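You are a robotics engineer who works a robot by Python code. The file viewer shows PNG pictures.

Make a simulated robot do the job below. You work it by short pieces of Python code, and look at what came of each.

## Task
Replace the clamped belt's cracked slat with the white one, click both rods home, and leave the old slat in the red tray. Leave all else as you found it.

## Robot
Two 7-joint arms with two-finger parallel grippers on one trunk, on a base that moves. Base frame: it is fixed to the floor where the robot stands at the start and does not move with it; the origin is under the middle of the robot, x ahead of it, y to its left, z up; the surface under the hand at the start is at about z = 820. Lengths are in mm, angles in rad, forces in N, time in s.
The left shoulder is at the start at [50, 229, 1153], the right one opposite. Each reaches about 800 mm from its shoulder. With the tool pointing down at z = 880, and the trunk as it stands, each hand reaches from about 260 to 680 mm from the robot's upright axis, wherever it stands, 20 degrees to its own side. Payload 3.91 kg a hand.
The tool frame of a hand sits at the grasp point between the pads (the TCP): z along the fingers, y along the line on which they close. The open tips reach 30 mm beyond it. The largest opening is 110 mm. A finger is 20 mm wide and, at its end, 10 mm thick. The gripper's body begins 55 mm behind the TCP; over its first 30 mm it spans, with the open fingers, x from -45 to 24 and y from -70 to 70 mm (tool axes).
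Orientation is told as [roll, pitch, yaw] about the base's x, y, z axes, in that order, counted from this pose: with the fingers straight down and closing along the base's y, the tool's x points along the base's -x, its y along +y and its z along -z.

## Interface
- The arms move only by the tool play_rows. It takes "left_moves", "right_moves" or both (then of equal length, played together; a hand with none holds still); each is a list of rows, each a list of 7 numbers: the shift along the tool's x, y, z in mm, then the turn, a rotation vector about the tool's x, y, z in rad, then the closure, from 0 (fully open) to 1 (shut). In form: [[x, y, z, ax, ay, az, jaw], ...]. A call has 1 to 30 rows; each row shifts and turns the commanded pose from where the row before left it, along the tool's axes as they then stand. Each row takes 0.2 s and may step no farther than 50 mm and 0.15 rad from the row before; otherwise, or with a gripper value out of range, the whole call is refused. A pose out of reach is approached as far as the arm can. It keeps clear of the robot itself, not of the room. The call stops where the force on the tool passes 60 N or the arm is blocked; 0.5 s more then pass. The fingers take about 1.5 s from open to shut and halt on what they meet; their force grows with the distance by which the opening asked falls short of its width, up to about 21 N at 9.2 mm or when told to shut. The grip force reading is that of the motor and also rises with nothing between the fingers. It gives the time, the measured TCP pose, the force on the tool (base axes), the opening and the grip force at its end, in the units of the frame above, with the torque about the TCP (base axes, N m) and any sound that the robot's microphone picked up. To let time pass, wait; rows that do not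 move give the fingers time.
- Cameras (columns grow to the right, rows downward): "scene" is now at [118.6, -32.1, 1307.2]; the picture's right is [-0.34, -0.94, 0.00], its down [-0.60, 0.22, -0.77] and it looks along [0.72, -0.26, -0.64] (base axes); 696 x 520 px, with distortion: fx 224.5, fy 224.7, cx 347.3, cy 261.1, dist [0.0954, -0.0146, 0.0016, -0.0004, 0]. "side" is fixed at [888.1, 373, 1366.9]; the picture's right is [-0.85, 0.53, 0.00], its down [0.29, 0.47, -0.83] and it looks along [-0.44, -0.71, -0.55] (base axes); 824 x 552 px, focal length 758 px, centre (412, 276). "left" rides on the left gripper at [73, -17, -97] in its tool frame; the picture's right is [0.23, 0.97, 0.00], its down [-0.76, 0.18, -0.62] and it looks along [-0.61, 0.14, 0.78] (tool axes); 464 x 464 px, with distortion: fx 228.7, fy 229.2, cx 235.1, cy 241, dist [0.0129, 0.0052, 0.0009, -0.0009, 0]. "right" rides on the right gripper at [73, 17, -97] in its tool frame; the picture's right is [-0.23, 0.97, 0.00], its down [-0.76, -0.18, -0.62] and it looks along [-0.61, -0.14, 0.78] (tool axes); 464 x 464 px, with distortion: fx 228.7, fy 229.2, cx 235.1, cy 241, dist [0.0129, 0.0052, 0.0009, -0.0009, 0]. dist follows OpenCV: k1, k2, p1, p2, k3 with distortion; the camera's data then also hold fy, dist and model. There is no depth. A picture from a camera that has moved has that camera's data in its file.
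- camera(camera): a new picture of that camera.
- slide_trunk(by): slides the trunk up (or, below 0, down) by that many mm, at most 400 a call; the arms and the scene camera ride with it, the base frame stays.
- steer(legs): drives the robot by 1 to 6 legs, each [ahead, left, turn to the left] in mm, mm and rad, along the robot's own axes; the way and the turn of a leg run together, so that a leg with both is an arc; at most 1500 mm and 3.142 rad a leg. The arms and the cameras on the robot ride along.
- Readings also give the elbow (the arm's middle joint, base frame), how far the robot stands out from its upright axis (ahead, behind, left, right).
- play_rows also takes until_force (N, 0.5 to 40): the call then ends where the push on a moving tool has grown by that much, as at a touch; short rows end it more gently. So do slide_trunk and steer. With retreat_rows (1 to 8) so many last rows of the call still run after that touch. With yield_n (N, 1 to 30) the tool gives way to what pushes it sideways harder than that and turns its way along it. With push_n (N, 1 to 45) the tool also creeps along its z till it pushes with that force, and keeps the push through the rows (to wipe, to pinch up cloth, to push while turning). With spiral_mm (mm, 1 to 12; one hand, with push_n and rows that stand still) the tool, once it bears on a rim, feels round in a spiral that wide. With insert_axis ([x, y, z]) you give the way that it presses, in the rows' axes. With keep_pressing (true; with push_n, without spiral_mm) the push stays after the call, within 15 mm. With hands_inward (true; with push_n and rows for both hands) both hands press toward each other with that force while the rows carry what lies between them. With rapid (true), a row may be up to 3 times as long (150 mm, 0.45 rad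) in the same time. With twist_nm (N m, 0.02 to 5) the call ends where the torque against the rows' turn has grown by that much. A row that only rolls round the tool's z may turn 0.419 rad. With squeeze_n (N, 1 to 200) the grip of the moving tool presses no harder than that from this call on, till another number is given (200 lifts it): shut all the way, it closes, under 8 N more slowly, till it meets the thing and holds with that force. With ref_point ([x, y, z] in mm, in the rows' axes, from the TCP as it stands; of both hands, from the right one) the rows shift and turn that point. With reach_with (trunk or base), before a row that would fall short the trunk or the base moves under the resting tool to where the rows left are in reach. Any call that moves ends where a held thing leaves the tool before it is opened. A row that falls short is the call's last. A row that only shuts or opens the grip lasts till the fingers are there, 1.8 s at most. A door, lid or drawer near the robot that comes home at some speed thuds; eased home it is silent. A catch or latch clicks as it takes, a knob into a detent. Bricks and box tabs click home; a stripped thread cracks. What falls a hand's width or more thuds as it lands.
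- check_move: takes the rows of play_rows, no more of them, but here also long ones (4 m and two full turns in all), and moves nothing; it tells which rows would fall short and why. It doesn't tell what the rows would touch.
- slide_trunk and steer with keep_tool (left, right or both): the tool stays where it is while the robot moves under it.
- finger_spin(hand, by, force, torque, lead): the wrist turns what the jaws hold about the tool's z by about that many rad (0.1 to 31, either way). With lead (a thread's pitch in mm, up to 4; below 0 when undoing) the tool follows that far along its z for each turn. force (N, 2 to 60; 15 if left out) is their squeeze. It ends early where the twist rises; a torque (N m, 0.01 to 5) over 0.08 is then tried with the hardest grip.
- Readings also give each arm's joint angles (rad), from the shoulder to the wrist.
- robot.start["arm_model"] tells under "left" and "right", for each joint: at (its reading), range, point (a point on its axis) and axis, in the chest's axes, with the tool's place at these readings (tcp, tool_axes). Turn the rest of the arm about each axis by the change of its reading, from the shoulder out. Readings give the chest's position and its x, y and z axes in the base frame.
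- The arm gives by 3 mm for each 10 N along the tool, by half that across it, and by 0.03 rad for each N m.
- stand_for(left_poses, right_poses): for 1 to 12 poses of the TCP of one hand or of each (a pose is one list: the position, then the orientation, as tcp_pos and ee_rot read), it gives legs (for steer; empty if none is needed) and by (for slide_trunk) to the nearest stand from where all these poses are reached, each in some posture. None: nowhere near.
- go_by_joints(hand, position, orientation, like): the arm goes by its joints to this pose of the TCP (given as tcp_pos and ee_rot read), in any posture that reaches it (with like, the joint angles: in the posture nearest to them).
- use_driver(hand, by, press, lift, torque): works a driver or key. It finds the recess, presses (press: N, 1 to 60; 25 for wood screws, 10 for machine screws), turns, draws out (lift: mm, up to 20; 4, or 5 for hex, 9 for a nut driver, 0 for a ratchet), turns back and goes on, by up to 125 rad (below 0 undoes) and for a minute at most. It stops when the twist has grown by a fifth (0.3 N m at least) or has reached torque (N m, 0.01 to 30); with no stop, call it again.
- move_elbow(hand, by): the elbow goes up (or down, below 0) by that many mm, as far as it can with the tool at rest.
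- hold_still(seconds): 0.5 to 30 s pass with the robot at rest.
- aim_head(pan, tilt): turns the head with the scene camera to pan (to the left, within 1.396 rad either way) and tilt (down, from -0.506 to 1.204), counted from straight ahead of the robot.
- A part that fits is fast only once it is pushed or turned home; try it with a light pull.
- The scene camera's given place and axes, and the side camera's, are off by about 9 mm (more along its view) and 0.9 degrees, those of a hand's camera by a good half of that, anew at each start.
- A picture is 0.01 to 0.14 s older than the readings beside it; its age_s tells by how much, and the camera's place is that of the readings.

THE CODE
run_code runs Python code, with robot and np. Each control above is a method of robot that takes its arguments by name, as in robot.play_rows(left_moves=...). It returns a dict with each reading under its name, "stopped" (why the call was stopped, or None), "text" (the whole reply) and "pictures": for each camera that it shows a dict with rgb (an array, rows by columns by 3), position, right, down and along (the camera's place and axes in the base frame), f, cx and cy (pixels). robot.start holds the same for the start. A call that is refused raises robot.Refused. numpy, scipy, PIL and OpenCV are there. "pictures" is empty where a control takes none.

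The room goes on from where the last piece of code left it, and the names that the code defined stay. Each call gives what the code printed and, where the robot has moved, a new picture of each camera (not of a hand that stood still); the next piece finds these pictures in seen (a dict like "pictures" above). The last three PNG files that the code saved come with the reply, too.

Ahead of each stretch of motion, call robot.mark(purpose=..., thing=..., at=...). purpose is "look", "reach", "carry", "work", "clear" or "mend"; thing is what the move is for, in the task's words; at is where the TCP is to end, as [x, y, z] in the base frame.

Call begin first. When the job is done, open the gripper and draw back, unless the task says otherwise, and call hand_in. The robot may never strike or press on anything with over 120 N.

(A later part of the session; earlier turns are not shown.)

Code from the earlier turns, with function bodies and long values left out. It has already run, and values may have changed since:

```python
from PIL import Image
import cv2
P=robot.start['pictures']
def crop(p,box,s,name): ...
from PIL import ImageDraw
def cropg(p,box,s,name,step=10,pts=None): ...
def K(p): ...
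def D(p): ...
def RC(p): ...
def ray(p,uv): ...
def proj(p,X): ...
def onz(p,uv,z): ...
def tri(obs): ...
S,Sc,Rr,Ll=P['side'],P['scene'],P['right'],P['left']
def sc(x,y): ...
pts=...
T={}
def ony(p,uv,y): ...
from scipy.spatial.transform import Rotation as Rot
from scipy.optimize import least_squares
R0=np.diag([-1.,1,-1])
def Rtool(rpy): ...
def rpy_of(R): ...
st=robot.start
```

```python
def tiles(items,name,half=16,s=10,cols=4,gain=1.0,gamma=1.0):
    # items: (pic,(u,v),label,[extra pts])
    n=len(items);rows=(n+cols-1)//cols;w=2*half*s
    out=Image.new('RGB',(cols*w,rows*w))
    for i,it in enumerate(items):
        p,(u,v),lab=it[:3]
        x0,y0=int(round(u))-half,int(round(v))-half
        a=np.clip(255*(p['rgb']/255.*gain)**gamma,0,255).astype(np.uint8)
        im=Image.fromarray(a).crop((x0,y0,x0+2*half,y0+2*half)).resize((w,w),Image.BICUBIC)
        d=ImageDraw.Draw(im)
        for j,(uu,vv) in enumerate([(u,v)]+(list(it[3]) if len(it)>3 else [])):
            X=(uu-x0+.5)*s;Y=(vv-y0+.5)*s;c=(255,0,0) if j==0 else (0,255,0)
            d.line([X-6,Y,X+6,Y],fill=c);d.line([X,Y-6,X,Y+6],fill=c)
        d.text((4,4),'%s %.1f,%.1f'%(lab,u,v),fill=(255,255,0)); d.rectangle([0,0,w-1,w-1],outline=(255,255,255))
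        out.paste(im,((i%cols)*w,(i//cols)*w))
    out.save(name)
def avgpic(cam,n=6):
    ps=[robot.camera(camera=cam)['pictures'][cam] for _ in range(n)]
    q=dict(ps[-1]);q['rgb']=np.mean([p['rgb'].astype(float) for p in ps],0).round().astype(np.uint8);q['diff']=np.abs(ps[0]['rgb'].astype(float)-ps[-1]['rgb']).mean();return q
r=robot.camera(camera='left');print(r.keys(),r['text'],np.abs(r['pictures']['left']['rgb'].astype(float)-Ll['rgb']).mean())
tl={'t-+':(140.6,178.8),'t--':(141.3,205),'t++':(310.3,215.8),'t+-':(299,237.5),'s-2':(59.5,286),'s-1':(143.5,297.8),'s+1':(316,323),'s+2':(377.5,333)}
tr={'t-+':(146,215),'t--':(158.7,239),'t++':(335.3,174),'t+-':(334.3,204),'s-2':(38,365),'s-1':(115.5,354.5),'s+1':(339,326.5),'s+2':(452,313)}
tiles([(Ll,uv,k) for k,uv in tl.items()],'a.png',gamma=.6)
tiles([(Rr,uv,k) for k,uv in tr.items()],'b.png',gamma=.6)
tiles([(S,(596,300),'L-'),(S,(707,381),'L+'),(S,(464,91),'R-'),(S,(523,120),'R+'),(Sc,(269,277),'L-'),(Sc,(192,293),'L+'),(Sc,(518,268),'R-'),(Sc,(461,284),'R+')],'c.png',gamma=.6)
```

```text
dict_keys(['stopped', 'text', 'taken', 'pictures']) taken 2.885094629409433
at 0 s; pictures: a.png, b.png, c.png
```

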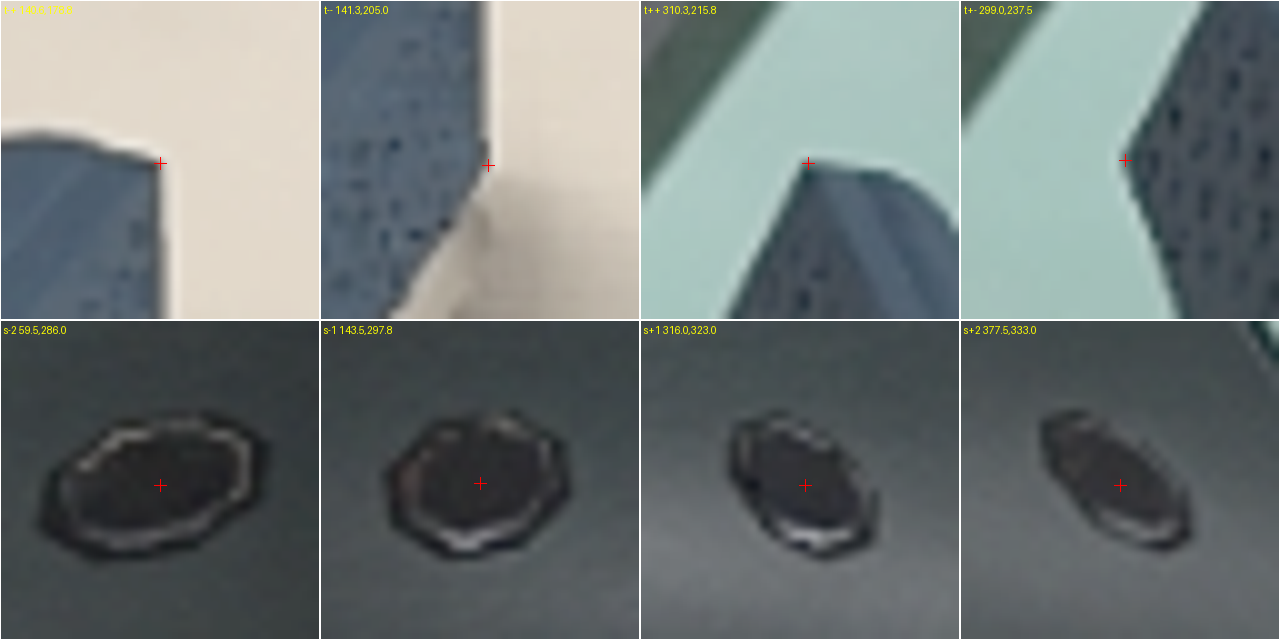

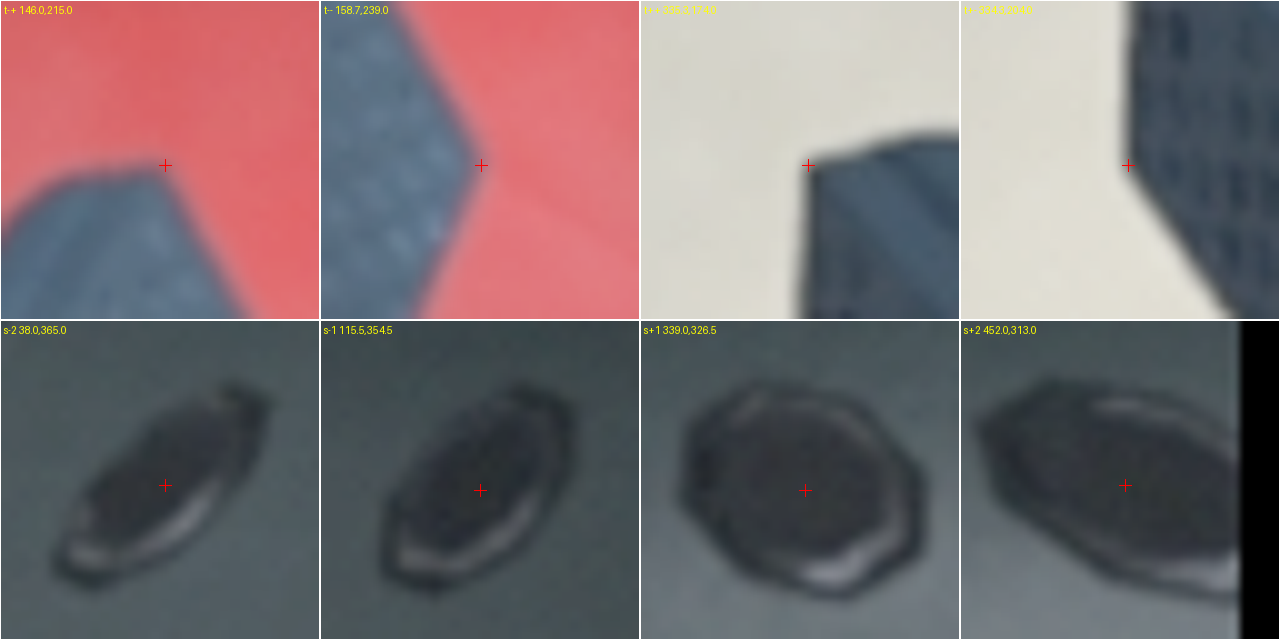

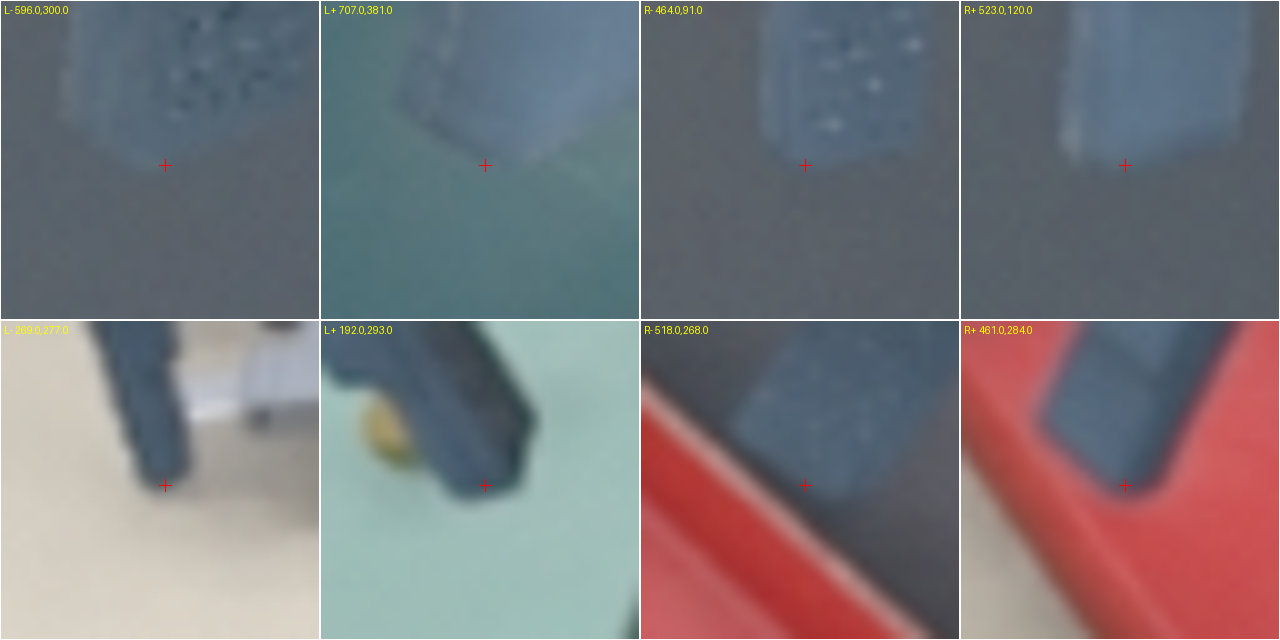

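```python
def corr(p,d):
    q=dict(p);R=RC(p);U,_,Vt=np.linalg.svd(R);R=U@Vt
    q['position']=np.array(p['position'])+R.T@d[:3]
    Rn=Rot.from_rotvec(d[3:6]).as_matrix()@R
    q['right'],q['down'],q['along']=Rn
    q['f']=p['f']*(1+d[6]);q['fy']=p.get('fy',p['f'])*(1+d[6])
    return q
def fproj(p,X):
    c=(np.atleast_2d(X)-p['position'])@RC(p).T;x=c[:,0]/c[:,2];y=c[:,1]/c[:,2];k1,k2,p1,p2,k3=D(p);r2=x*x+y*y
    k=1+k1*r2+k2*r2*r2
    return np.c_[p['f']*(x*k+2*p1*x*y+p2*(r2+2*x*x))+p['cx'],p.get('fy',p['f'])*(y*k+p1*(r2+2*y*y)+2*p2*x*y)+p['cy']]
class BA:
    def __init__(s): s.par={};s.obs=[];s.views={};s.extra=[]
    def add(s,n,v,sig): 
        v=np.atleast_1d(np.array(v,float)); s.par[n]=[v.copy(),v.copy(),np.ones(len(v))*sig]
    def view(s,n,cam,pic,sig=(0.4,0.001)):
        s.views[n]=(cam,pic); s.add('v_'+n,np.zeros(6),np.array([sig[0]]*3+[sig[1]]*3))
    def cam(s,n,g=None):
        g=g or s.g();cam,pic=s.views[n];return corr(pic,g['c_'+cam]+np.r_[g['v_'+n],0])
    def g(s): return {k:v[0] for k,v in s.par.items()}
    def ob(s,view,fn,uv,sig=.6,name=''): s.obs.append((view,fn,np.array(uv,float),sig,name))
    def solve(s,show=1.5):
        ks=list(s.par);idx=np.cumsum([0]+[len(s.par[k][0]) for k in ks])
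        x0=np.concatenate([s.par[k][0] for k in ks]);m=np.concatenate([s.par[k][1] for k in ks]);sg=np.concatenate([s.par[k][2] for k in ks])
        un=lambda x:{k:x[idx[i]:idx[i+1]] for i,k in enumerate(ks)}
        byv={}
        for o in s.obs: byv.setdefault(o[0],[]).append(o)
        def res(z):
            g=un(m+z*sg);out=[z]
            for v,os in byv.items():
                c=s.cam(v,g);out.append(((fproj(c,np.array([o[1](g) for o in os]))-np.array([o[2] for o in os]))/np.array([[o[3]] for o in os])).ravel())
            for e in s.extra: out.append(np.atleast_1d(e(g)))
            return np.concatenate(out)
        r=least_squares(res,(x0-m)/sg,method='lm',max_nfev=20*len(m));g=un(m+r.x*sg)
        s.sd=un(np.sqrt(np.diag(np.linalg.inv(r.jac.T@r.jac)))*sg)
        for k in ks: s.par[k][0]=g[k]
        print('cost',2*r.cost,'nobs',len(s.obs))
        for o in s.obs:
            e=fproj(s.cam(o[0]),o[1](g))[0]-o[2]
            if np.linalg.norm(e)>show: print('  res',o[0],o[4],e)
        return g
B=BA()
for c in ['side','scene']: B.add('c_'+c,np.zeros(7),np.array([5,5,9,.01,.01,.01,.004]))
for c in ['left','right']: B.add('c_'+c,np.zeros(7),np.array([3,3,6,.006,.006,.006,.004]))
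# hand cameras in tool frame
TC={}
for h,sy in (('left',-1),('right',1)):
    R=Rtool(st[h+'_ee_rot']);q=dict(P[h]);q['position']=np.array([73,17*sy,-97.]);q['right'],q['down'],q['along']=RC(P[h])@R;TC[h]=q
    B.view('T'+h,h,q,(0.2,0.0005))
for c in P: B.view(c+'0',c,P[c],(0.6,0.001) if c!='side' else (.01,1e-5))
B.add('tip',[9.5,30],np.array([.7,.5]));B.add('scr',[24,-64,30,55],10)
tl={'t-+':(140.8,178.6),'t--':(141.3,204.7),'t++':(310.2,215.6),'t+-':(298.9,237.5),'s-2':(59.3,285.8),'s-1':(143.4,297.8),'s+1':(315.9,323),'s+2':(377.2,332.4)}
tr={'t-+':(145.4,214.4),'t--':(158.8,238.8),'t++':(335.2,173.7),'t+-':(334.3,204),'s-2':(37.2,365),'s-1':(114.9,354.7),'s+1':(339.2,326.6),'s+2':(453.3,313.7)}
def tipT(k,w):
    sy=1 if k[1]=='+' else -1;sx=1 if k[2]=='+' else -1
    return lambda g:np.array([sx*g['tip'][0],sy*w/2,g['tip'][1]])
def scrT(k):
    sy=1 if k[1]=='+' else -1;i=int(k[2])
    return lambda g:np.array([g['scr'][0],sy*g['scr'][1+i],g['scr'][1]])
for h,t in (('left',tl),('right',tr)):
    for k,uv in t.items(): B.ob('T'+h,tipT(k,109.9) if k[0]=='t' else scrT(k),uv,.5,k)
def toolW(r,h,f):
    p=np.array(r[h+'_tcp_pos']);R=Rtool(r[h+'_ee_rot']);return lambda g:p+R@f(g)
for v,h,k,uv in [('side0','left','t--',(594.8,300.7)),('side0','left','t+-',(698,374.8)),('side0','right','t--',(464.3,91.5)),('side0','right','t-+',(475.5,88.8)),('side0','right','t+-',(516.6,118.3)),
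  ('scene0','left','t+-',(197.2,286.7)),('scene0','left','t++',(195.3,293.6)),('scene0','left','t-+',(266.8,277.8)),('scene0','right','t--',(510.5,262.6)),('scene0','right','t-+',(520.5,270)),('scene0','right','t++',(464.8,284.6))]:
    B.ob(v,toolW(st,h,tipT(k,109.9)),uv,1.2,h+k)
# belt model: frame at old slat centre, rod axis height
B.add('belt',[655,-249,865,-0.2],np.array([30,30,30,.1]))
B.add('dim',[50.8,58,8],np.array([2,4,2]))  # pitch, half width, half thickness
B.add('bolt',[77,178,22],8);B.add('fin',[49,42,2.5],np.array([5,5,1]));B.add('head',[8,8],3) # head half length, radius
def BW(g,u,v,w,key='belt'):
    x,y,z,a=g[key][:4];c,s=np.cos(a),np.sin(a);return np.array([x+c*u-s*v,y+s*u+c*v,z+w])
vn={id(S):'side0',id(Sc):'scene0',id(Rr):'right0',id(Ll):'left0'}
B.add('spare',[821,-255,835,-0.2-np.pi/2],np.array([30,30,30,.3]))
F={'boltRN':lambda g:BW(g,-g['bolt'][0],-g['bolt'][1],g['bolt'][2]),'boltRF':lambda g:BW(g,g['bolt'][0],-g['bolt'][1],g['bolt'][2]),
'boltLN':lambda g:BW(g,-g['bolt'][0],g['bolt'][1],g['bolt'][2]),'boltLF':lambda g:BW(g,g['bolt'][0],g['bolt'][1],g['bolt'][2]),
'headR':lambda g:BW(g,-g['dim'][1]-g['head'][0],-g['dim'][0]/2,0),'headL':lambda g:BW(g,-g['dim'][1]-g['head'][0],g['dim'][0]/2,0),
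'finN':lambda g:BW(g,-g['fin'][0],0,g['fin'][1]),'finF':lambda g:BW(g,g['fin'][0],0,g['fin'][1]),
'spL':lambda g:BW(g,-g['fin'][0],0,g['fin'][1],'spare'),'spR':lambda g:BW(g,g['fin'][0],0,g['fin'][1],'spare')}
for k,o in pts.items():
    for p,uv in o: B.ob(vn[id(p)],F[k],uv,.8,k)
g=B.solve()
np.set_printoptions(precision=3,suppress=True,linewidth=160)
def rep(ks=None):
    for k,v in B.g().items():
        if (ks is None and not k.startswith('v_')) or (ks and k in ks): print(k,v,'+-',B.sd[k])
rep()
```

```text
cost 33.164719281677215 nobs 51
c_side [-4.303  1.051  0.538 -0.007  0.002  0.007  0.   ] +- [3.067 2.323 3.82  0.003 0.003 0.003 0.004]
c_scene [-1.366 -0.174 20.592  0.004  0.005  0.007  0.001] +- [2.927 2.144 2.025 0.004 0.005 0.003 0.004]
c_left [ 5.215  0.069 -4.509 -0.003  0.001  0.008 -0.003] +- [0.399 0.648 0.704 0.004 0.002 0.002 0.004]
c_right [-1.825 -2.128 10.188  0.003 -0.001 -0.001  0.002] +- [0.407 0.601 0.642 0.003 0.002 0.002 0.003]
tip [ 9.343 29.88 ] +- [0.121 0.489]
scr [ 23.414 -62.592  24.685  44.814] +- [0.738 0.695 0.348 0.609]
belt [ 658.476 -247.421  862.883   -0.187] +- [1.265 0.899 1.354 0.003]
dim [50.771 59.734  8.   ] +- [1.087 2.447 2.   ]
bolt [ 77.008 177.286  21.938] +- [0.532 0.642 0.833]
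fin [49.044 44.174  2.5  ] +- [0.503 1.001 1.   ]
head [8.975 8.   ] +- [2.415 3.   ]
spare [ 823.151 -253.324  832.965   -1.745] +- [1.923 2.373 2.468 0.011]
at 0 s; pictures: none, as the robot has not moved
```

```python
AM=robot.start['arm_model']
def fk(h,q):
    m=AM[h];R=np.eye(3);t=np.zeros(3);ps=[];ax=[]
    for i in range(7):
        a=np.array(m['axis'][i]);p=np.array(m['point'][i])
        ps.append(R@p+t);ax.append(R@a)
        Ri=cv2.Rodrigues(a/np.linalg.norm(a)*(q[i]-m['at'][i]))[0]
        t=t+R@(p-Ri@p);R=R@Ri
    return R@np.array(m['tcp'])+t,R@np.array(m['tool_axes']).T,np.array(ps),np.array(ax)
def ik(h,p,R,q0=None):
    m=AM[h];rg=np.array(m['range']);q0=np.array(m['at'] if q0 is None else q0)
    def f(q):
        pp,RR,ps,_=fk(h,q)
        return np.r_[(pp-p),300*cv2.Rodrigues(RR@R.T)[0].ravel(),0.3*(q-q0),5*np.maximum(0,.3-(q-rg[:,0])),5*np.maximum(0,.3-(rg[:,1]-q))]
    r=least_squares(f,np.clip(q0,rg[:,0]+.01,rg[:,1]-.01),bounds=(rg[:,0],rg[:,1]),max_nfev=60)
    return r.x,np.linalg.norm(r.fun[:6]),np.minimum(r.x-rg[:,0],rg[:,1]-r.x)
def Rz(a): return Rot.from_euler('z',a).as_matrix()
g=B.g();a0=g['belt'][3]
Sx=B.cam('side0');Scx=B.cam('scene0');Rx=B.cam('right0')
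def toB(X,g=None):
    g=g or B.g();return (np.array(X)-g['belt'][:3])@Rz(g['belt'][3])
print('table edge',[toB(onz(Scx,uv,820)) for uv in [(195,364),(562,313)]],[toB(onz(Sx,uv,820)) for uv in [(430,214),(709,552)]], 'robot',toB([0,0,0]))
print('table corner',tri([(Scx,(562,313)),(Rx,(31,166.5))]), tri([(Scx,(195,363)),(B.cam('left0'),(324,155))]))
for a,b in [((273,178),(496,254)),((386,160),(545,301)),((428,210),(467,307))]:
    X,e=tri([(Sx,a),(Scx,b)]);print('tray',X,toB(X),e)
print(toB(onz(Scx,(436,260),845)))
RP=[list(BW(g,-72,-25.4,20))+[0,0,a0],list(BW(g,-175,-25.4,20))+[0,0,a0],list(BW(g,0,0,45))+[0,0,a0],[440,-560,880,0,0,a0],list(g['spare'][:3]+[0,0,45])+[0,0,g['spare'][3]]]
LP=[list(BW(g,-72,25.4,20))+[0,0,a0],list(BW(g,-205,25.4,20))+[0,0,a0]]
print(np.array(RP),np.array(LP))
print(robot.stand_for(left_poses=LP,right_poses=RP))
```

```text
table edge [array([-275.209,  381.688,  -42.883]), array([-268.897, -465.873,  -42.883])] [array([-268.887, -280.785,  -42.883]), array([-268.268,  356.879,  -42.883])] robot [-693.021  120.535 -862.883]
table corner (array([ 309.033, -652.894,  820.263]), [2.2, 2.2]) (array([473.218, 188.739, 803.584]), [1.9, 1.9])
tray [ 515.214 -659.154  846.58 ] [ -64.123 -431.203  -16.302] [1.1, 1.1]
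tray [ 334.5   -617.975  848.971] [-249.343 -424.381  -13.912] [1.1, 1.1]
tray [ 373.341 -428.029  853.967] [-246.536 -230.525   -8.916] [2.4, 2.4]
[ -62.428 -242.257  -17.883]
[[ 583.006 -258.975  882.883    0.       0.      -0.187]
 [ 481.806 -239.804  882.883    0.       0.      -0.187]
 [ 658.476 -247.421  907.883    0.       0.      -0.187]
 [ 440.    -560.     880.       0.       0.      -0.187]
 [ 823.151 -253.324  877.965    0.       0.      -1.745]] [[ 592.462 -209.063  882.883    0.       0.      -0.187]
 [ 461.786 -184.308  882.883    0.       0.      -0.187]]
{'stopped': None, 'text': 'legs: [[225.0, -75.0, 0.0]]\nby: 0.0', 'legs': [[225.0, -75.0, 0.0]], 'by': 0.0, 'pictures': {}}
at 0 s; pictures: scene, side
```

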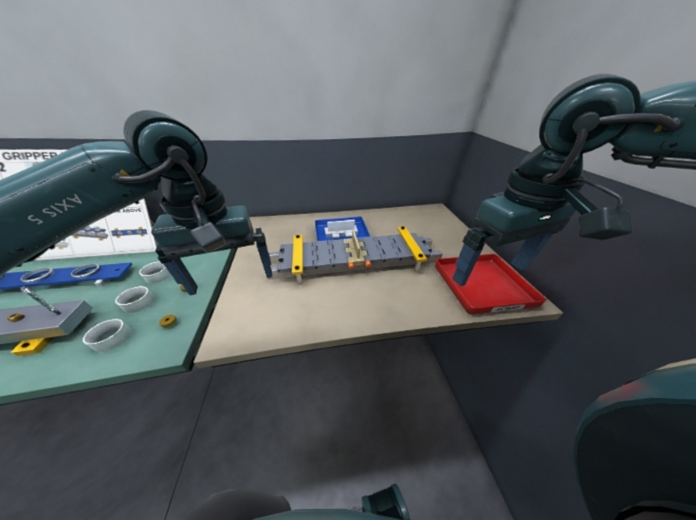

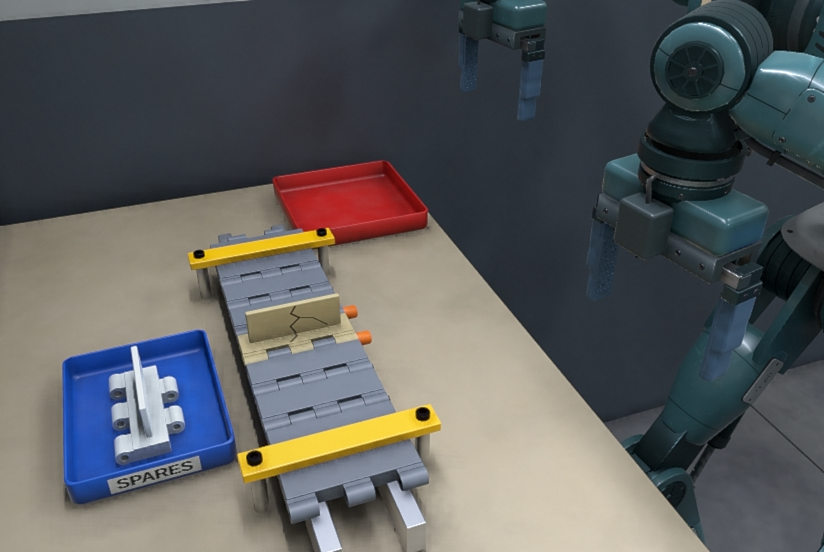

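```python
print('wall',[onz(Scx,uv,0) for uv in [(427,338),(470,422),(519,519)]],[onz(Rx,uv,0) for uv in [(138,0),(171,153)]])
def evalstand(x,y,a,z=1152.6):
    print('stand',x,y,a,z,'belt',toB([x,y,z]))
    for h,PP in (('right',RP),('left',LP)):
        q=None
        for P_ in PP:
            p=Rz(-a)@(np.array(P_[:3])-[x,y,z]);R=Rz(-a)@Rtool(P_[3:])
            q,e,mg=ik(h,p,R,q);el=Rz(a)@fk(h,q)[2][3]+[x,y,z]
            print('  ',h,p.round(0),'err %.1f'%e,q.round(2),'marg %.2f j%d'%(mg.min(),mg.argmin()+1),'elbow',el.round(0))
evalstand(225,-75,0)
evalstand(215,-140,0)
evalstand(215,-180,0.1)
evalstand(210,-220,0.2)
```

```text
wall [array([ 713.829, -772.633,    0.   ]), array([ 292.557, -704.813,    0.   ]), array([  15.186, -657.291,    0.   ])] [array([  43.284, -631.854,    0.   ]), array([ 543.475, -729.144,    0.   ])]
stand 225 -75 0 1152.6 belt [-457.994   88.725  289.717]
   right [ 358. -184. -270.] err 0.0 [-1.07  2.49  0.68  2.17 -1.53  0.89 -1.63] marg 0.07 j2 elbow [ 506. -481. 1260.]
   right [ 257. -165. -270.] err 0.1 [-1.09  2.52  0.7   2.5  -1.81  0.92 -1.17] marg 0.01 j4 elbow [ 512. -475. 1258.]
   right [ 433. -172. -245.] err 0.0 [-1.11  2.57  0.79  1.88 -1.31  0.99 -1.88] marg 0.00 j2 elbow [ 521. -461. 1259.]
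   right [ 215. -485. -273.] err 0.0 [-0.92  0.91  0.93  2.19 -1.94  1.71 -2.9 ] marg 0.11 j7 elbow [ 141. -559. 1035.]
   right [ 598. -178. -275.] err 0.0 [ 1.22  0.35 -1.12  0.98 -2.02  1.64 -0.85] marg 0.37 j6 elbow [ 557. -393. 1057.]
   left [ 367. -134. -270.] err 0.0 [ 1.3  -0.14 -1.54  1.42 -1.85  1.59 -1.77] marg 0.26 j2 elbow [ 568.   91. 1071.]
   left [ 237. -109. -270.] err 0.0 [ 1.29 -0.12 -1.65  1.87 -1.85  1.61 -1.33] marg 0.28 j2 elbow [ 568.   97. 1067.]
stand 215 -140 0 1152.6 belt [-455.72    22.999  289.717]
   right [ 368. -119. -270.] err 23.0 [-1.15  2.57  0.84  2.13 -1.51  0.95 -1.55] marg 0.00 j1 elbow [ 515. -525. 1249.]
   right [ 267. -100. -270.] err 32.4 [-1.15  2.57  0.87  2.43 -1.69  0.96 -1.19] marg 0.00 j1 elbow [ 515. -525. 1250.]
   right [ 443. -107. -245.] err 40.8 [-1.15  2.57  0.92  1.91 -1.35  1.02 -1.78] marg 0.00 j1 elbow [ 515. -524. 1251.]
   right [ 225. -420. -273.] err 0.0 [-0.86  0.97  0.78  2.35 -1.96  1.71 -2.65] marg 0.16 j4 elbow [ 150. -633. 1036.]
   right [ 608. -113. -275.] err 0.0 [ 1.14  0.08 -0.78  0.81 -2.4   1.73 -0.92] marg 0.28 j6 elbow [ 552. -379. 1035.]
   left [ 377.  -69. -270.] err 0.0 [ 1.32  0.07 -1.56  1.62 -1.82  1.58 -1.78] marg 0.43 j6 elbow [ 566.   91. 1076.]
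   left [ 247.  -44. -270.] err 0.0 [ 1.31  0.09 -1.66  2.07 -1.86  1.6  -1.35] marg 0.41 j6 elbow [ 564.   98. 1070.]
stand 215 -180 0.1 1152.6 belt [-448.275  -16.302  289.717]
   right [ 358. -115. -270.] err 24.0 [-1.15  2.57  0.85  2.16 -1.52  0.95 -1.41] marg 0.00 j1 elbow [ 552. -533. 1250.]
   right [ 260.  -86. -270.] err 43.3 [-1.15  2.57  0.89  2.45 -1.69  0.96 -1.07] marg 0.00 j1 elbow [ 552. -533. 1250.]
   right [ 435. -111. -245.] err 34.9 [-1.15  2.57  0.92  1.93 -1.36  1.02 -1.66] marg 0.00 j2 elbow [ 552. -533. 1251.]
   right [ 186. -401. -273.] err 0.0 [-0.92  0.81  0.82  2.49 -2.02  1.77 -2.58] marg 0.03 j4 elbow [ 158. -651. 1018.]
   right [ 598. -134. -275.] err 0.0 [ 1.13  0.19 -0.89  0.94 -2.27  1.73 -0.76] marg 0.28 j6 elbow [ 574. -418. 1033.]
   left [ 373.  -67. -270.] err 0.0 [ 1.33  0.08 -1.57  1.64 -1.81  1.57 -1.86] marg 0.44 j6 elbow [ 542.   87. 1079.]
   left [ 245.  -29. -270.] err 0.0 [ 1.32  0.14 -1.67  2.12 -1.85  1.58 -1.44] marg 0.39 j4 elbow [ 538.  107. 1075.]
stand 210 -220 0.2 1152.6 belt [-445.743  -56.533  289.717]
   right [ 358. -112. -270.] err 26.1 [-1.15  2.57  0.85  2.16 -1.52  0.95 -1.31] marg 0.00 j1 elbow [ 581. -538. 1250.]
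   right [ 262.  -73. -270.] err 52.6 [-1.15  2.57  0.91  2.44 -1.66  0.96 -0.98] marg 0.00 j1 elbow [ 581. -537. 1251.]
   right [ 434. -116. -245.] err 31.5 [-1.15  2.57  0.91  1.93 -1.36  1.02 -1.57] marg 0.00 j2 elbow [ 581. -537. 1251.]
   right [ 158. -379. -273.] err 21.0 [ 0.99  2.06 -1.61  2.51 -1.85  1.04 -2.24] marg 0.00 j4 elbow [ 256. -734. 1221.]
   right [ 594. -154. -275.] err 0.0 [ 1.42  0.35 -1.58  0.99 -1.66  1.44 -0.55] marg 0.56 j6 elbow [ 611. -462. 1108.]
   left [ 377.  -65. -270.] err 0.0 [ 1.34  0.08 -1.58  1.63 -1.8   1.56 -1.98] marg 0.45 j6 elbow [ 509.   80. 1081.]
   left [ 254.  -15. -270.] err 0.0 [ 1.33  0.2  -1.67  2.14 -1.85  1.57 -1.57] marg 0.37 j4 elbow [ 498.  114. 1078.]
at 0 s; pictures: none, as the robot has not moved
```

```python
def planeof(p,a,b):
    o,d1=ray(p,a);_,d2=ray(p,b);n=np.cross(d1,d2);return o,n/np.linalg.norm(n)
def onplane(p,uv,o,n):
    c,d=ray(p,uv);return c+d*((o-c)@n)/(d@n)
o,n=planeof(Sx,(0,21),(245,0))
print([toB(onplane(Scx,uv,o,n)) for uv in [(473,131),(530,150),(690,204)]])
print([toB(onz(Scx,uv,0)) for uv in [(427,338),(470,422),(519,519)]],[toB(onz(Rx,uv,0)) for uv in [(138,0),(171,153)]])
qR=np.array([1.3,0.5,-1.3,1.8,-1.8,1.65,-2.0])
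def evalstand(x,y,a,z=1152.6):
    print('stand',x,y,a,z,'belt',toB([x,y,z]))
    for h,PP in (('right',RP),('left',LP)):
        q=qR
        for P_ in PP:
            p=Rz(-a)@(np.array(P_[:3])-[x,y,z]);R=Rz(-a)@Rtool(P_[3:])
            q,e,mg=ik(h,p,R,q);el=Rz(a)@fk(h,q)[2][3]+[x,y,z]
            print('  ',h,p.round(0),'err %.1f'%e,q.round(2),'marg %.2f j%d'%(mg.min(),mg.argmin()+1),'elbowB',toB(el).round(0))
RP[3]=list(BW(g,-150,-320,20))+[0,0,a0]
evalstand(225,-75,0)
evalstand(225,-100,0.0)
evalstand(220,-120,0.1)
q1,e,mg=ik('right',np.array([330,-170,990-1152.6]),Rtool([0,0,a0]),qR)
print(q1,e)
q0=np.array(AM['right']['at'])
for t in np.linspace(0,1,11):
    p,R,ps,_=fk('right',q0+t*(q1-q0));print(round(t,1),(p+[0,0,1152.6]).round(0),rpy_of(R).round(2),toB(ps[3]+[0,0,1152.6]).round(0))
```

```text
[array([ 417.329, -547.637,  222.526]), array([ 135.224, -562.957,  220.285]), array([-255.715, -521.814,  231.693])]
[array([ 152.144, -505.732, -862.883]), array([-274.39 , -517.508, -862.883]), array([-555.759, -522.443, -862.883])] [array([-532.887, -492.221, -862.883]), array([ -23.328, -494.711, -862.883])]
stand 225 -75 0 1152.6 belt [-457.994   88.725  289.717]
   right [ 358. -184. -270.] err 0.0 [ 1.09  0.9  -1.31  2.17 -1.88  1.63 -1.73] marg 0.35 j4 elbowB [-139. -318.  198.]
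   right [ 257. -165. -270.] err 0.0 [ 1.01  0.92 -1.37  2.5  -1.98  1.68 -1.43] marg 0.01 j4 elbowB [-150. -324.  185.]
   right [ 433. -172. -245.] err 0.0 [ 1.16  0.74 -1.23  1.88 -1.84  1.71 -1.88] marg 0.30 j6 elbowB [-110. -278.  199.]
   right [ 227. -459. -270.] err 0.0 [ 0.83  1.98 -1.35  2.24 -1.65  1.04 -2.63] marg 0.27 j4 elbowB [-385. -428.  363.]
   right [ 598. -178. -275.] err 0.0 [ 1.25  0.36 -1.2   0.98 -1.96  1.6  -0.84] marg 0.40 j6 elbowB [ -71. -165.  203.]
   left [ 367. -134. -270.] err 0.0 [ 1.3  -0.14 -1.54  1.42 -1.85  1.6  -1.78] marg 0.26 j2 elbowB [-152.  315.  208.]
   left [ 237. -109. -270.] err 0.0 [ 1.29 -0.12 -1.65  1.87 -1.85  1.61 -1.33] marg 0.28 j2 elbowB [-153.  322.  203.]
stand 225 -100 0.0 1152.6 belt [-453.34    64.162  289.717]
   right [ 358. -159. -270.] err 0.0 [ 1.12  0.82 -1.35  2.15 -1.89  1.64 -1.67] marg 0.36 j4 elbowB [-120. -322.  195.]
   right [ 257. -140. -270.] err 0.0 [ 1.04  0.8  -1.41  2.47 -1.98  1.71 -1.35] marg 0.04 j4 elbowB [-126. -320.  177.]
   right [ 433. -147. -245.] err 0.0 [ 1.18  0.67 -1.27  1.86 -1.84  1.71 -1.83] marg 0.30 j6 elbowB [ -95. -283.  200.]
   right [ 227. -434. -270.] err 0.0 [ 1.13  1.94 -1.56  2.31 -1.73  1.17 -2.54] marg 0.20 j4 elbowB [-389. -458.  329.]
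   right [ 598. -153. -275.] err 0.0 [ 1.38  0.33 -1.49  0.96 -1.73  1.48 -0.77] marg 0.52 j6 elbowB [ -57. -178.  235.]
   left [ 367. -109. -270.] err 0.0 [ 1.34 -0.06 -1.58  1.52 -1.81  1.56 -1.75] marg 0.34 j2 elbowB [-145.  317.  218.]
   left [ 237.  -84. -270.] err 0.0 [ 1.33 -0.05 -1.68  1.96 -1.83  1.57 -1.31] marg 0.35 j2 elbowB [-146.  320.  215.]
stand 220 -120 0.1 1152.6 belt [-454.53    43.58   289.717]
   right [ 347. -175. -270.] err 0.0 [ 1.1   0.88 -1.34  2.2  -1.89  1.63 -1.58] marg 0.31 j4 elbowB [ -94. -325.  198.]
   right [ 249. -145. -270.] err 0.0 [ 1.03  0.83 -1.41  2.5  -1.99  1.71 -1.24] marg 0.01 j4 elbowB [ -95. -313.  177.]
   right [ 424. -171. -245.] err 0.0 [ 1.16  0.75 -1.24  1.92 -1.84  1.71 -1.75] marg 0.30 j6 elbowB [ -73. -289.  200.]
   right [ 189. -435. -270.] err 0.0 [ 1.11  2.07 -1.61  2.39 -1.76  1.11 -2.49] marg 0.12 j4 elbowB [-375. -465.  347.]
   right [ 587. -193. -275.] err 0.0 [ 1.39  0.46 -1.52  1.07 -1.7   1.47 -0.68] marg 0.54 j6 elbowB [ -37. -197.  239.]
   left [ 362. -126. -270.] err 0.0 [ 1.31 -0.11 -1.56  1.47 -1.83  1.58 -1.85] marg 0.29 j2 elbowB [-172.  309.  212.]
   left [ 234.  -88. -270.] err 0.0 [ 1.31 -0.06 -1.67  1.95 -1.84  1.59 -1.41] marg 0.34 j2 elbowB [-175.  325.  208.]
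[ 1.48   0.897 -1.366  2.293 -1.524  1.709 -1.56 ] 0.00906496025876022
0.0 [ 323. -356. 1058.] [ 0.  0. -0.] [-520. -383.  373.]
0.1 [ 317. -359. 1043.] [ 0.06  0.01 -0.12] [-529. -392.  345.]
0.2 [ 315. -353. 1027.] [ 0.12  0.03 -0.21] [-529. -396.  316.]
0.3 [ 316. -338. 1013.] [ 0.17  0.06 -0.26] [-522. -395.  288.]
0.4 [ 319. -316. 1001.] [ 0.21  0.09 -0.29] [-507. -390.  263.]
0.5 [ 323. -290.  993.] [ 0.23  0.11 -0.29] [-486. -380.  244.]
0.6 [ 327. -261.  988.] [ 0.23  0.13 -0.28] [-460. -366.  233.]
0.7 [ 330. -232.  987.] [ 0.21  0.12 -0.26] [-432. -348.  230.]
0.8 [ 330. -206.  987.] [ 0.16  0.1  -0.23] [-403. -328.  236.]
0.9 [ 330. -184.  988.] [ 0.09  0.06 -0.21] [-376. -306.  251.]
1.0 [ 330. -170.  990.] [-0.    0.   -0.19] [-354. -282.  275.]
at 0 s; pictures: none, as the robot has not moved
```

```python
RP[3]=list(BW(g,-140,-295,20))+[0,0,a0]
LP=[list(BW(g,-72,25.4,20))+[0,0,a0],list(BW(g,-205,25.4,20))+[0,0,a0],list(BW(g,-205,180,20))+[0,0,a0]]
evalstand(225,-65,0,1152.6+50)
evalstand(225,-65,0,1152.6+90)
evalstand(210,-65,0,1152.6+60)
for PP in ([LP[0]],[LP[1]],LP[:2]):
    for dy in (0,15,30,50):
        sh=[[p[0]-220,p[1]+75-dy,p[2]-60]+p[3:] for p in PP]
        print(dy,robot.stand_for(left_poses=sh)['text'].replace('\n',' '))
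```

```text
stand 225 -65 0 1202.6 belt [-459.855   98.55   339.717]
   right [ 358. -194. -320.] err 0.0 [ 1.05  0.92 -1.43  2.11 -1.98  1.49 -1.77] marg 0.40 j4 elbowB [-149. -314.  241.]
   right [ 257. -175. -320.] err 0.0 [ 0.95  0.96 -1.51  2.43 -2.14  1.55 -1.49] marg 0.08 j4 elbowB [-167. -325.  227.]
   right [ 433. -182. -295.] err 0.0 [ 1.11  0.77 -1.32  1.84 -1.91  1.58 -1.92] marg 0.43 j6 elbowB [-120. -275.  239.]
   right [ 241. -446. -320.] err 0.0 [ 0.87  1.82 -1.48  2.18 -1.8   0.99 -2.52] marg 0.33 j4 elbowB [-353. -425.  378.]
   right [ 598. -188. -325.] err 0.0 [ 1.24  0.37 -1.37  0.91 -1.86  1.44 -0.87] marg 0.56 j6 elbowB [ -74. -156.  248.]
   left [ 367. -144. -320.] err 0.0 [ 1.18 -0.18 -1.57  1.32 -1.96  1.55 -1.83] marg 0.22 j2 elbowB [-166.  311.  224.]
   left [ 237. -119. -320.] err 0.0 [ 1.17 -0.14 -1.72  1.78 -1.97  1.56 -1.38] marg 0.26 j2 elbowB [-167.  324.  219.]
   left [ 266.   33. -320.] err 0.0 [ 1.29  0.37 -1.81  2.17 -1.98  1.45 -1.47] marg 0.34 j4 elbowB [-192.  477.  254.]
stand 225 -65 0 1242.6 belt [-459.855   98.55   379.717]
   right [ 358. -194. -360.] err 0.0 [ 0.98  0.89 -1.47  2.04 -2.06  1.42 -1.79] marg 0.47 j4 elbowB [-153. -310.  265.]
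   right [ 257. -175. -360.] err 0.0 [ 0.86  0.94 -1.55  2.35 -2.26  1.48 -1.52] marg 0.17 j4 elbowB [-175. -323.  251.]
   right [ 433. -182. -335.] err 0.0 [ 1.04  0.75 -1.35  1.79 -1.98  1.51 -1.94] marg 0.50 j6 elbowB [-126. -272.  262.]
   right [ 241. -446. -360.] err 0.0 [ 0.95  1.73 -1.66  2.11 -1.89  0.92 -2.47] marg 0.40 j4 elbowB [-336. -426.  396.]
   right [ 598. -188. -365.] err 0.0 [ 1.23  0.33 -1.5   0.81 -1.78  1.32 -0.9 ] marg 0.68 j6 elbowB [ -74. -143.  282.]
   left [ 367. -144. -360.] err 0.0 [ 1.08 -0.19 -1.57  1.25 -2.06  1.51 -1.87] marg 0.21 j2 elbowB [-178.  305.  238.]
   left [ 237. -119. -360.] err 0.0 [ 1.05 -0.12 -1.74  1.71 -2.1   1.56 -1.45] marg 0.28 j2 elbowB [-185.  325.  224.]
   left [ 266.   33. -360.] err 0.0 [ 1.18  0.37 -1.83  2.1  -2.1   1.43 -1.51] marg 0.41 j4 elbowB [-205.  476.  261.]
stand 210 -65 0 1212.6 belt [-474.593   95.758  349.717]
   right [ 373. -194. -330.] err 0.0 [ 1.03  0.89 -1.41  2.04 -1.99  1.48 -1.81] marg 0.47 j4 elbowB [-161. -310.  244.]
   right [ 272. -175. -330.] err 0.0 [ 0.93  0.94 -1.48  2.37 -2.14  1.53 -1.54] marg 0.15 j4 elbowB [-182. -325.  232.]
   right [ 448. -182. -305.] err 0.0 [ 1.09  0.74 -1.31  1.77 -1.93  1.57 -1.97] marg 0.44 j6 elbowB [-133. -270.  242.]
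   right [ 256. -446. -330.] err 0.0 [ 0.39  1.79 -1.07  2.13 -1.77  0.9  -2.48] marg 0.38 j4 elbowB [-336. -423.  399.]
   right [ 613. -188. -335.] err 0.0 [ 1.1   0.23 -0.93  0.74 -2.25  1.55 -1.02] marg 0.45 j6 elbowB [ -99. -121.  223.]
   left [ 382. -144. -330.] err 0.0 [ 1.17 -0.19 -1.57  1.25 -1.97  1.52 -1.88] marg 0.21 j2 elbowB [-182.  305.  232.]
   left [ 252. -119. -330.] err 0.0 [ 1.19 -0.13 -1.74  1.73 -1.96  1.52 -1.43] marg 0.27 j2 elbowB [-180.  324.  233.]
   left [ 281.   33. -330.] err 0.0 [ 1.3   0.37 -1.83  2.12 -1.98  1.41 -1.51] marg 0.39 j4 elbowB [-207.  475.  266.]
0 legs: [] by: -100.0
15 legs: [[75.0, 0.0, 0.0]] by: 0.0
30 legs: [[0.0, -75.0, 0.0]] by: 0.0
50 legs: [[0.0, -75.0, 0.0]] by: 0.0
0 legs: [] by: 0.0
15 legs: [] by: 0.0
30 legs: [] by: 0.0
50 legs: [] by: 0.0
0 legs: [] by: -100.0
15 legs: [[0.0, -75.0, 0.0]] by: 0.0
30 legs: [[0.0, -75.0, 0.0]] by: 0.0
50 legs: [[0.0, -75.0, 0.0]] by: 0.0
at 0 s; pictures: scene, side
```

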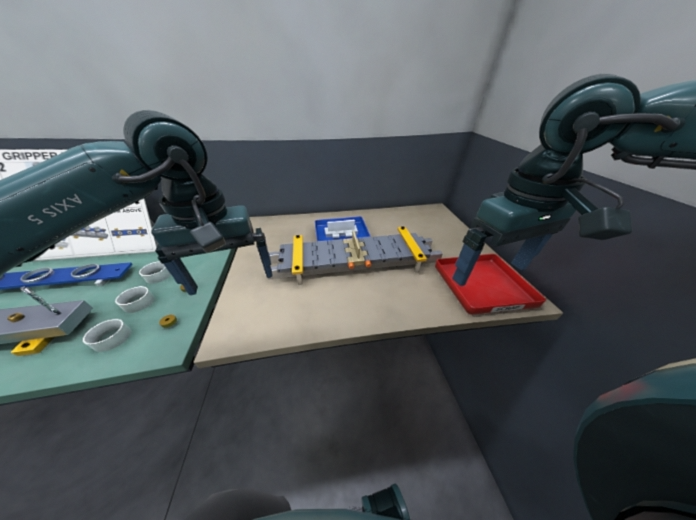

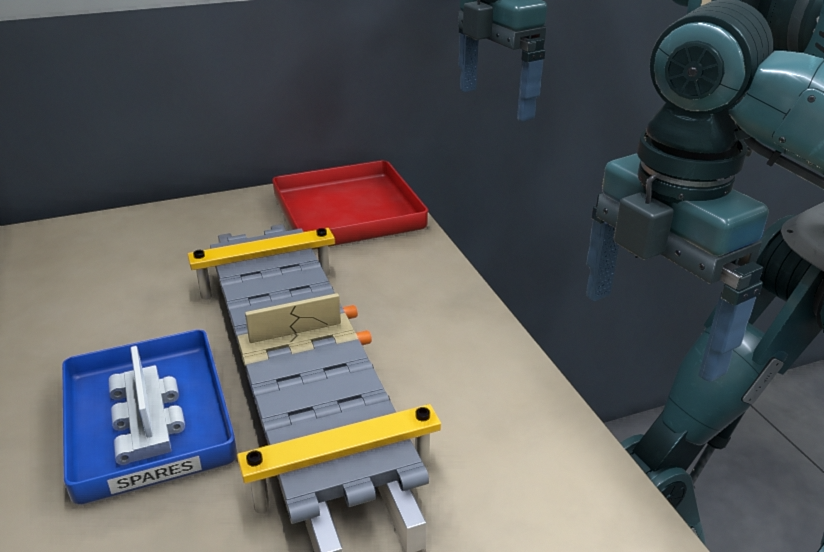

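```python
phi=0.35
def Lpose(u,v=25.4,w=0,d=20): return list(BW(g,u,v+d*np.sin(phi),w+d*np.cos(phi)))+[-phi,0,a0]
LP=[Lpose(-66),Lpose(-205),Lpose(-205,150),Lpose(-72,d=90)]
def test(x,y,dz):
    out=[]
    for key,PP in (('left_poses',LP),('right_poses',RP+[list(g['spare'][:3]+[0,0,140])+[0,0,g['spare'][3]]])):
        for p in PP:
            r=robot.stand_for(**{key:[[p[0]-x,p[1]-y,p[2]-dz]+p[3:]]});out.append('ok' if (r['legs']==[] and r['by']==0) else 'NO')
    print(x,y,dz,out)
for s_ in [(225,-70,0),(225,-70,40),(210,-70,0),(210,-70,40),(240,-70,40),(225,-50,40),(225,-70,80)]: test(*s_)
evalstand(225,-70,0,1152.6+40)
```

```text
225 -70 0 ['ok', 'ok', 'ok', 'ok', 'ok', 'ok', 'ok', 'ok', 'NO', 'NO']
225 -70 40 ['ok', 'ok', 'ok', 'ok', 'ok', 'ok', 'ok', 'ok', 'NO', 'NO']
210 -70 0 ['ok', 'ok', 'ok', 'ok', 'ok', 'ok', 'ok', 'ok', 'NO', 'NO']
210 -70 40 ['ok', 'ok', 'ok', 'ok', 'ok', 'ok', 'ok', 'ok', 'NO', 'NO']
240 -70 40 ['ok', 'ok', 'ok', 'ok', 'ok', 'ok', 'ok', 'ok', 'NO', 'NO']
225 -50 40 ['ok', 'ok', 'ok', 'ok', 'ok', 'ok', 'ok', 'ok', 'NO', 'NO']
225 -70 80 ['ok', 'ok', 'ok', 'ok', 'ok', 'ok', 'ok', 'ok', 'NO', 'NO']
stand 225 -70 0 1192.6 belt [-458.924   93.637  329.717]
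   right [ 358. -189. -310.] err 0.0 [ 1.04  0.9  -1.39  2.12 -1.97  1.54 -1.76] marg 0.39 j4 elbowB [-147. -316.  228.]
   right [ 257. -170. -310.] err 0.0 [ 0.94  0.94 -1.46  2.44 -2.11  1.59 -1.47] marg 0.07 j4 elbowB [-163. -326.  215.]
   right [ 433. -177. -285.] err 0.0 [ 1.11  0.75 -1.29  1.85 -1.9   1.62 -1.91] marg 0.39 j6 elbowB [-118. -277.  228.]
   right [ 241. -441. -310.] err 0.0 [ 0.4   1.88 -1.07  2.21 -1.74  0.88 -2.47] marg 0.30 j4 elbowB [-332. -422.  404.]
   right [ 598. -183. -315.] err 0.0 [ 1.09  0.3  -0.96  0.92 -2.2   1.62 -0.93] marg 0.38 j6 elbowB [ -85. -145.  201.]
   left [ 375. -133. -311.] err 0.0 [ 1.22  0.06 -1.6   1.52 -1.82  1.17 -1.87] marg 0.46 j2 elbowB [-166.  380.  223.]
   left [ 238. -108. -311.] err 0.0 [ 1.23  0.11 -1.76  2.   -2.04  1.17 -1.37] marg 0.51 j2 elbowB [-169.  395.  222.]
   left [ 261.   15. -311.] err 0.0 [ 1.33  0.53 -1.86  2.25 -2.01  1.04 -1.54] marg 0.27 j4 elbowB [-216.  516.  258.]
   left [ 373. -109. -245.] err 0.0 [ 1.55  0.13 -1.76  1.68 -1.53  1.04 -1.81] marg 0.53 j2 elbowB [-152.  406.  319.]
at 0 s; pictures: scene, side
```

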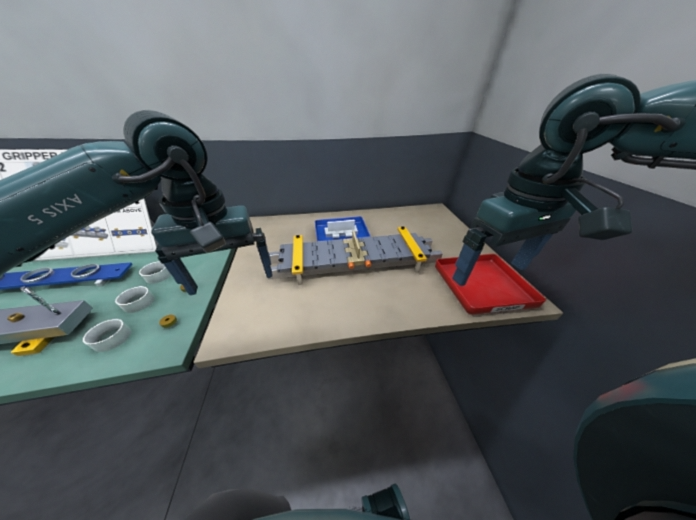

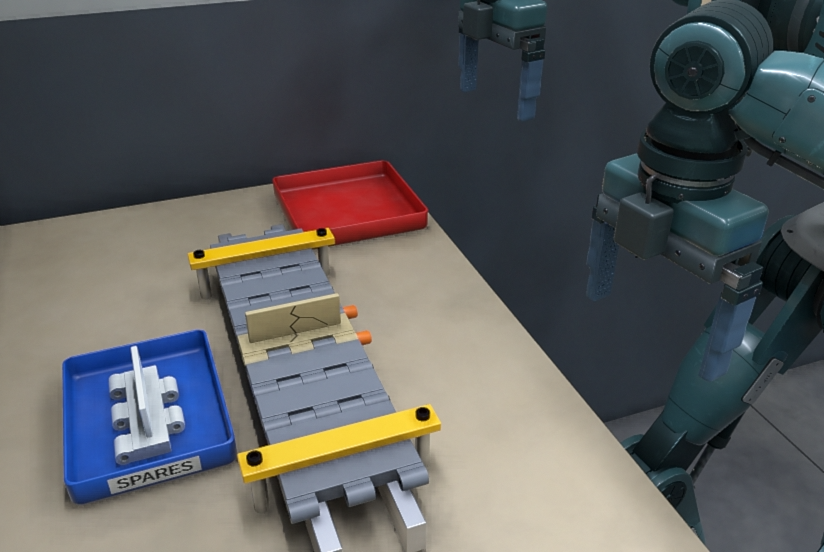

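```python
def row(p0,R0_,p1,R1,j): return list(R0_.T@(np.array(p1)-p0))+list(Rot.from_matrix(R0_.T@R1).as_rotvec())+[j]
p0=np.array(st['right_tcp_pos']);Rr0=Rtool(st['right_ee_rot'])
for x,y,dz in [(225,-70,0),(225,-70,40),(210,-70,40),(195,-70,40),(180,-70,40)]:
    p=g['spare'][:3]+[-x,-y,45-dz]
    print(x,y,dz,robot.check_move(right_moves=[row(p0,Rr0,p,Rtool([0,0,g['spare'][3]]),0)])['text'],'|',robot.stand_for(right_poses=[list(p)+[0,0,g['spare'][3]]])['text'])
```

```text
225 -70 0 right hand would fall short: row 1 (row 1: joint 1, 2 at its end (1 is at the shoulder); short by 101.0 mm and 0.471 rad; another posture of the arm reaches the last pose; with reach_with the robot looks for a place from which the rows are in reach) | legs: [[75.0, 0.0, 0.0]]
by: 0.0
225 -70 40 right hand would fall short: row 1 (row 1: joint 1, 2 at its end (1 is at the shoulder); short by 120.0 mm and 0.541 rad; another posture of the arm reaches the last pose; with reach_with the robot looks for a place from which the rows are in reach) | legs: [[75.0, 0.0, 0.0]]
by: 0.0
210 -70 40 right hand would fall short: row 1 (row 1: joint 1, 2 at its end (1 is at the shoulder); short by 131.0 mm and 0.559 rad; another posture of the arm reaches the last pose; with reach_with the robot looks for a place from which the rows are in reach) | legs: [[75.0, 0.0, 0.0]]
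by: -100.0
195 -70 40 right hand would fall short: row 1 (row 1: joint 1, 2 at its end (1 is at the shoulder); short by 142.0 mm and 0.593 rad; another posture of the arm reaches the last pose; with reach_with the robot looks for a place from which the rows are in reach) | legs: [[150.0, 0.0, 0.0]]
by: 0.0
180 -70 40 right hand would fall short: row 1 (row 1: joint 1, 2 at its end (1 is at the shoulder); short by 153.0 mm and 0.628 rad; another posture of the arm reaches the last pose; with reach_with the robot looks for a place from which the rows are in reach) | legs: [[150.0, 0.0, 0.0]]
by: 0.0
at 0 s; pictures: scene, side
```

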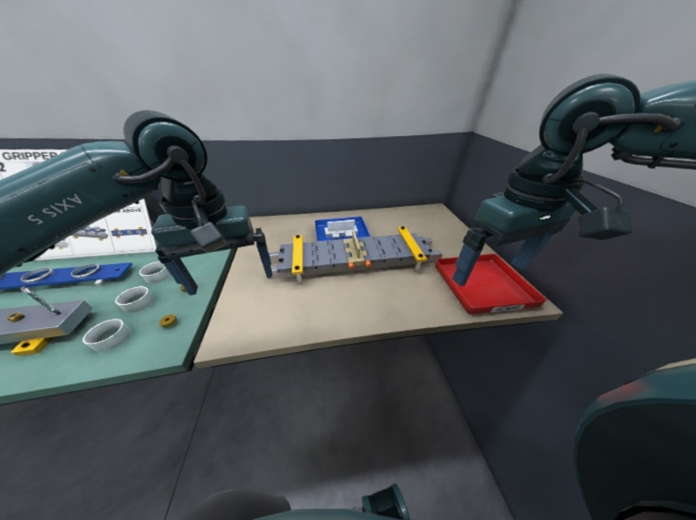

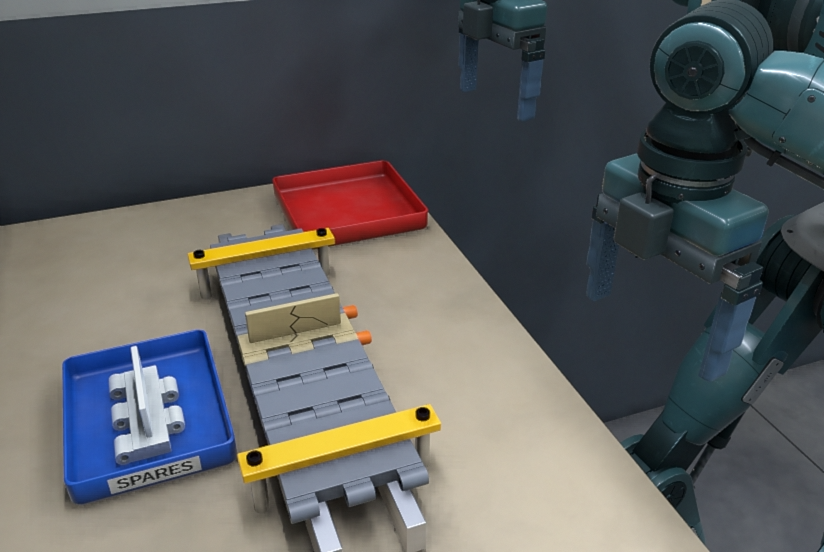

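```python
stand=np.array([208,-70,0.])
for u_,v_,z_ in [(-80,-135,960),(-70,-130,970)]:
    pw=BW(g,u_,v_,0);pw[2]=z_;pr=pw-stand
    q1,e,mg=ik('right',pr-[0,0,1152.6],Rtool([0,0,a0]),np.array([1.1,1.0,-1.2,2.1,-1.8,1.7,-1.9]))
    print(pr,q1,e)
    for t in np.linspace(0,1,6):
        p,R,ps,_=fk('right',q0+t*(q1-q0));print(round(t,1),(p+[0,0,1152.6]).round(0),rpy_of(R).round(2),toB(ps[3]+[0,0,1152.6]).round(0),toB(ps[3]+stand+[0,0,1152.6]).round(0))
```

```text
[ 346.746 -295.171  960.   ] [ 1.103  1.272 -1.061  2.231 -1.639  1.7   -2.033] 0.0012711415906184922
0.0 [ 323. -356. 1058.] [ 0.  0. -0.] [-520. -383.  373.] [-302. -413.  373.]
0.2 [ 317. -370. 1034.] [ 0.03  0.   -0.13] [-532. -394.  339.] [-314. -424.  339.]
0.4 [ 317. -367. 1008.] [ 0.06  0.02 -0.21] [-528. -397.  303.] [-311. -427.  303.]
0.6 [ 324. -349.  985.] [ 0.08  0.03 -0.24] [-511. -392.  273.] [-294. -422.  273.]
0.8 [ 335. -322.  969.] [ 0.06  0.03 -0.23] [-483. -380.  254.] [-265. -410.  254.]
1.0 [ 347. -295.  960.] [ 0.    0.   -0.19] [-448. -362.  250.] [-231. -392.  250.]
[ 357.502 -292.12   970.   ] [ 1.145  1.234 -1.064  2.194 -1.623  1.734 -2.034] 0.0008324327980427108
0.0 [ 323. -356. 1058.] [ 0.  0. -0.] [-520. -383.  373.] [-302. -413.  373.]
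0.2 [ 318. -371. 1035.] [ 0.04  0.   -0.14] [-532. -394.  336.] [-314. -424.  336.]
0.4 [ 320. -367. 1010.] [ 0.08  0.02 -0.22] [-527. -397.  299.] [-309. -427.  299.]
0.6 [ 329. -348.  989.] [ 0.09  0.04 -0.24] [-507. -390.  268.] [-289. -420.  268.]
0.8 [ 343. -320.  975.] [ 0.07  0.03 -0.23] [-475. -376.  250.] [-257. -406.  250.]
1.0 [ 358. -292.  970.] [ 0.   -0.   -0.19] [-438. -356.  249.] [-220. -386.  249.]
at 0 s; pictures: none, as the robot has not moved
```

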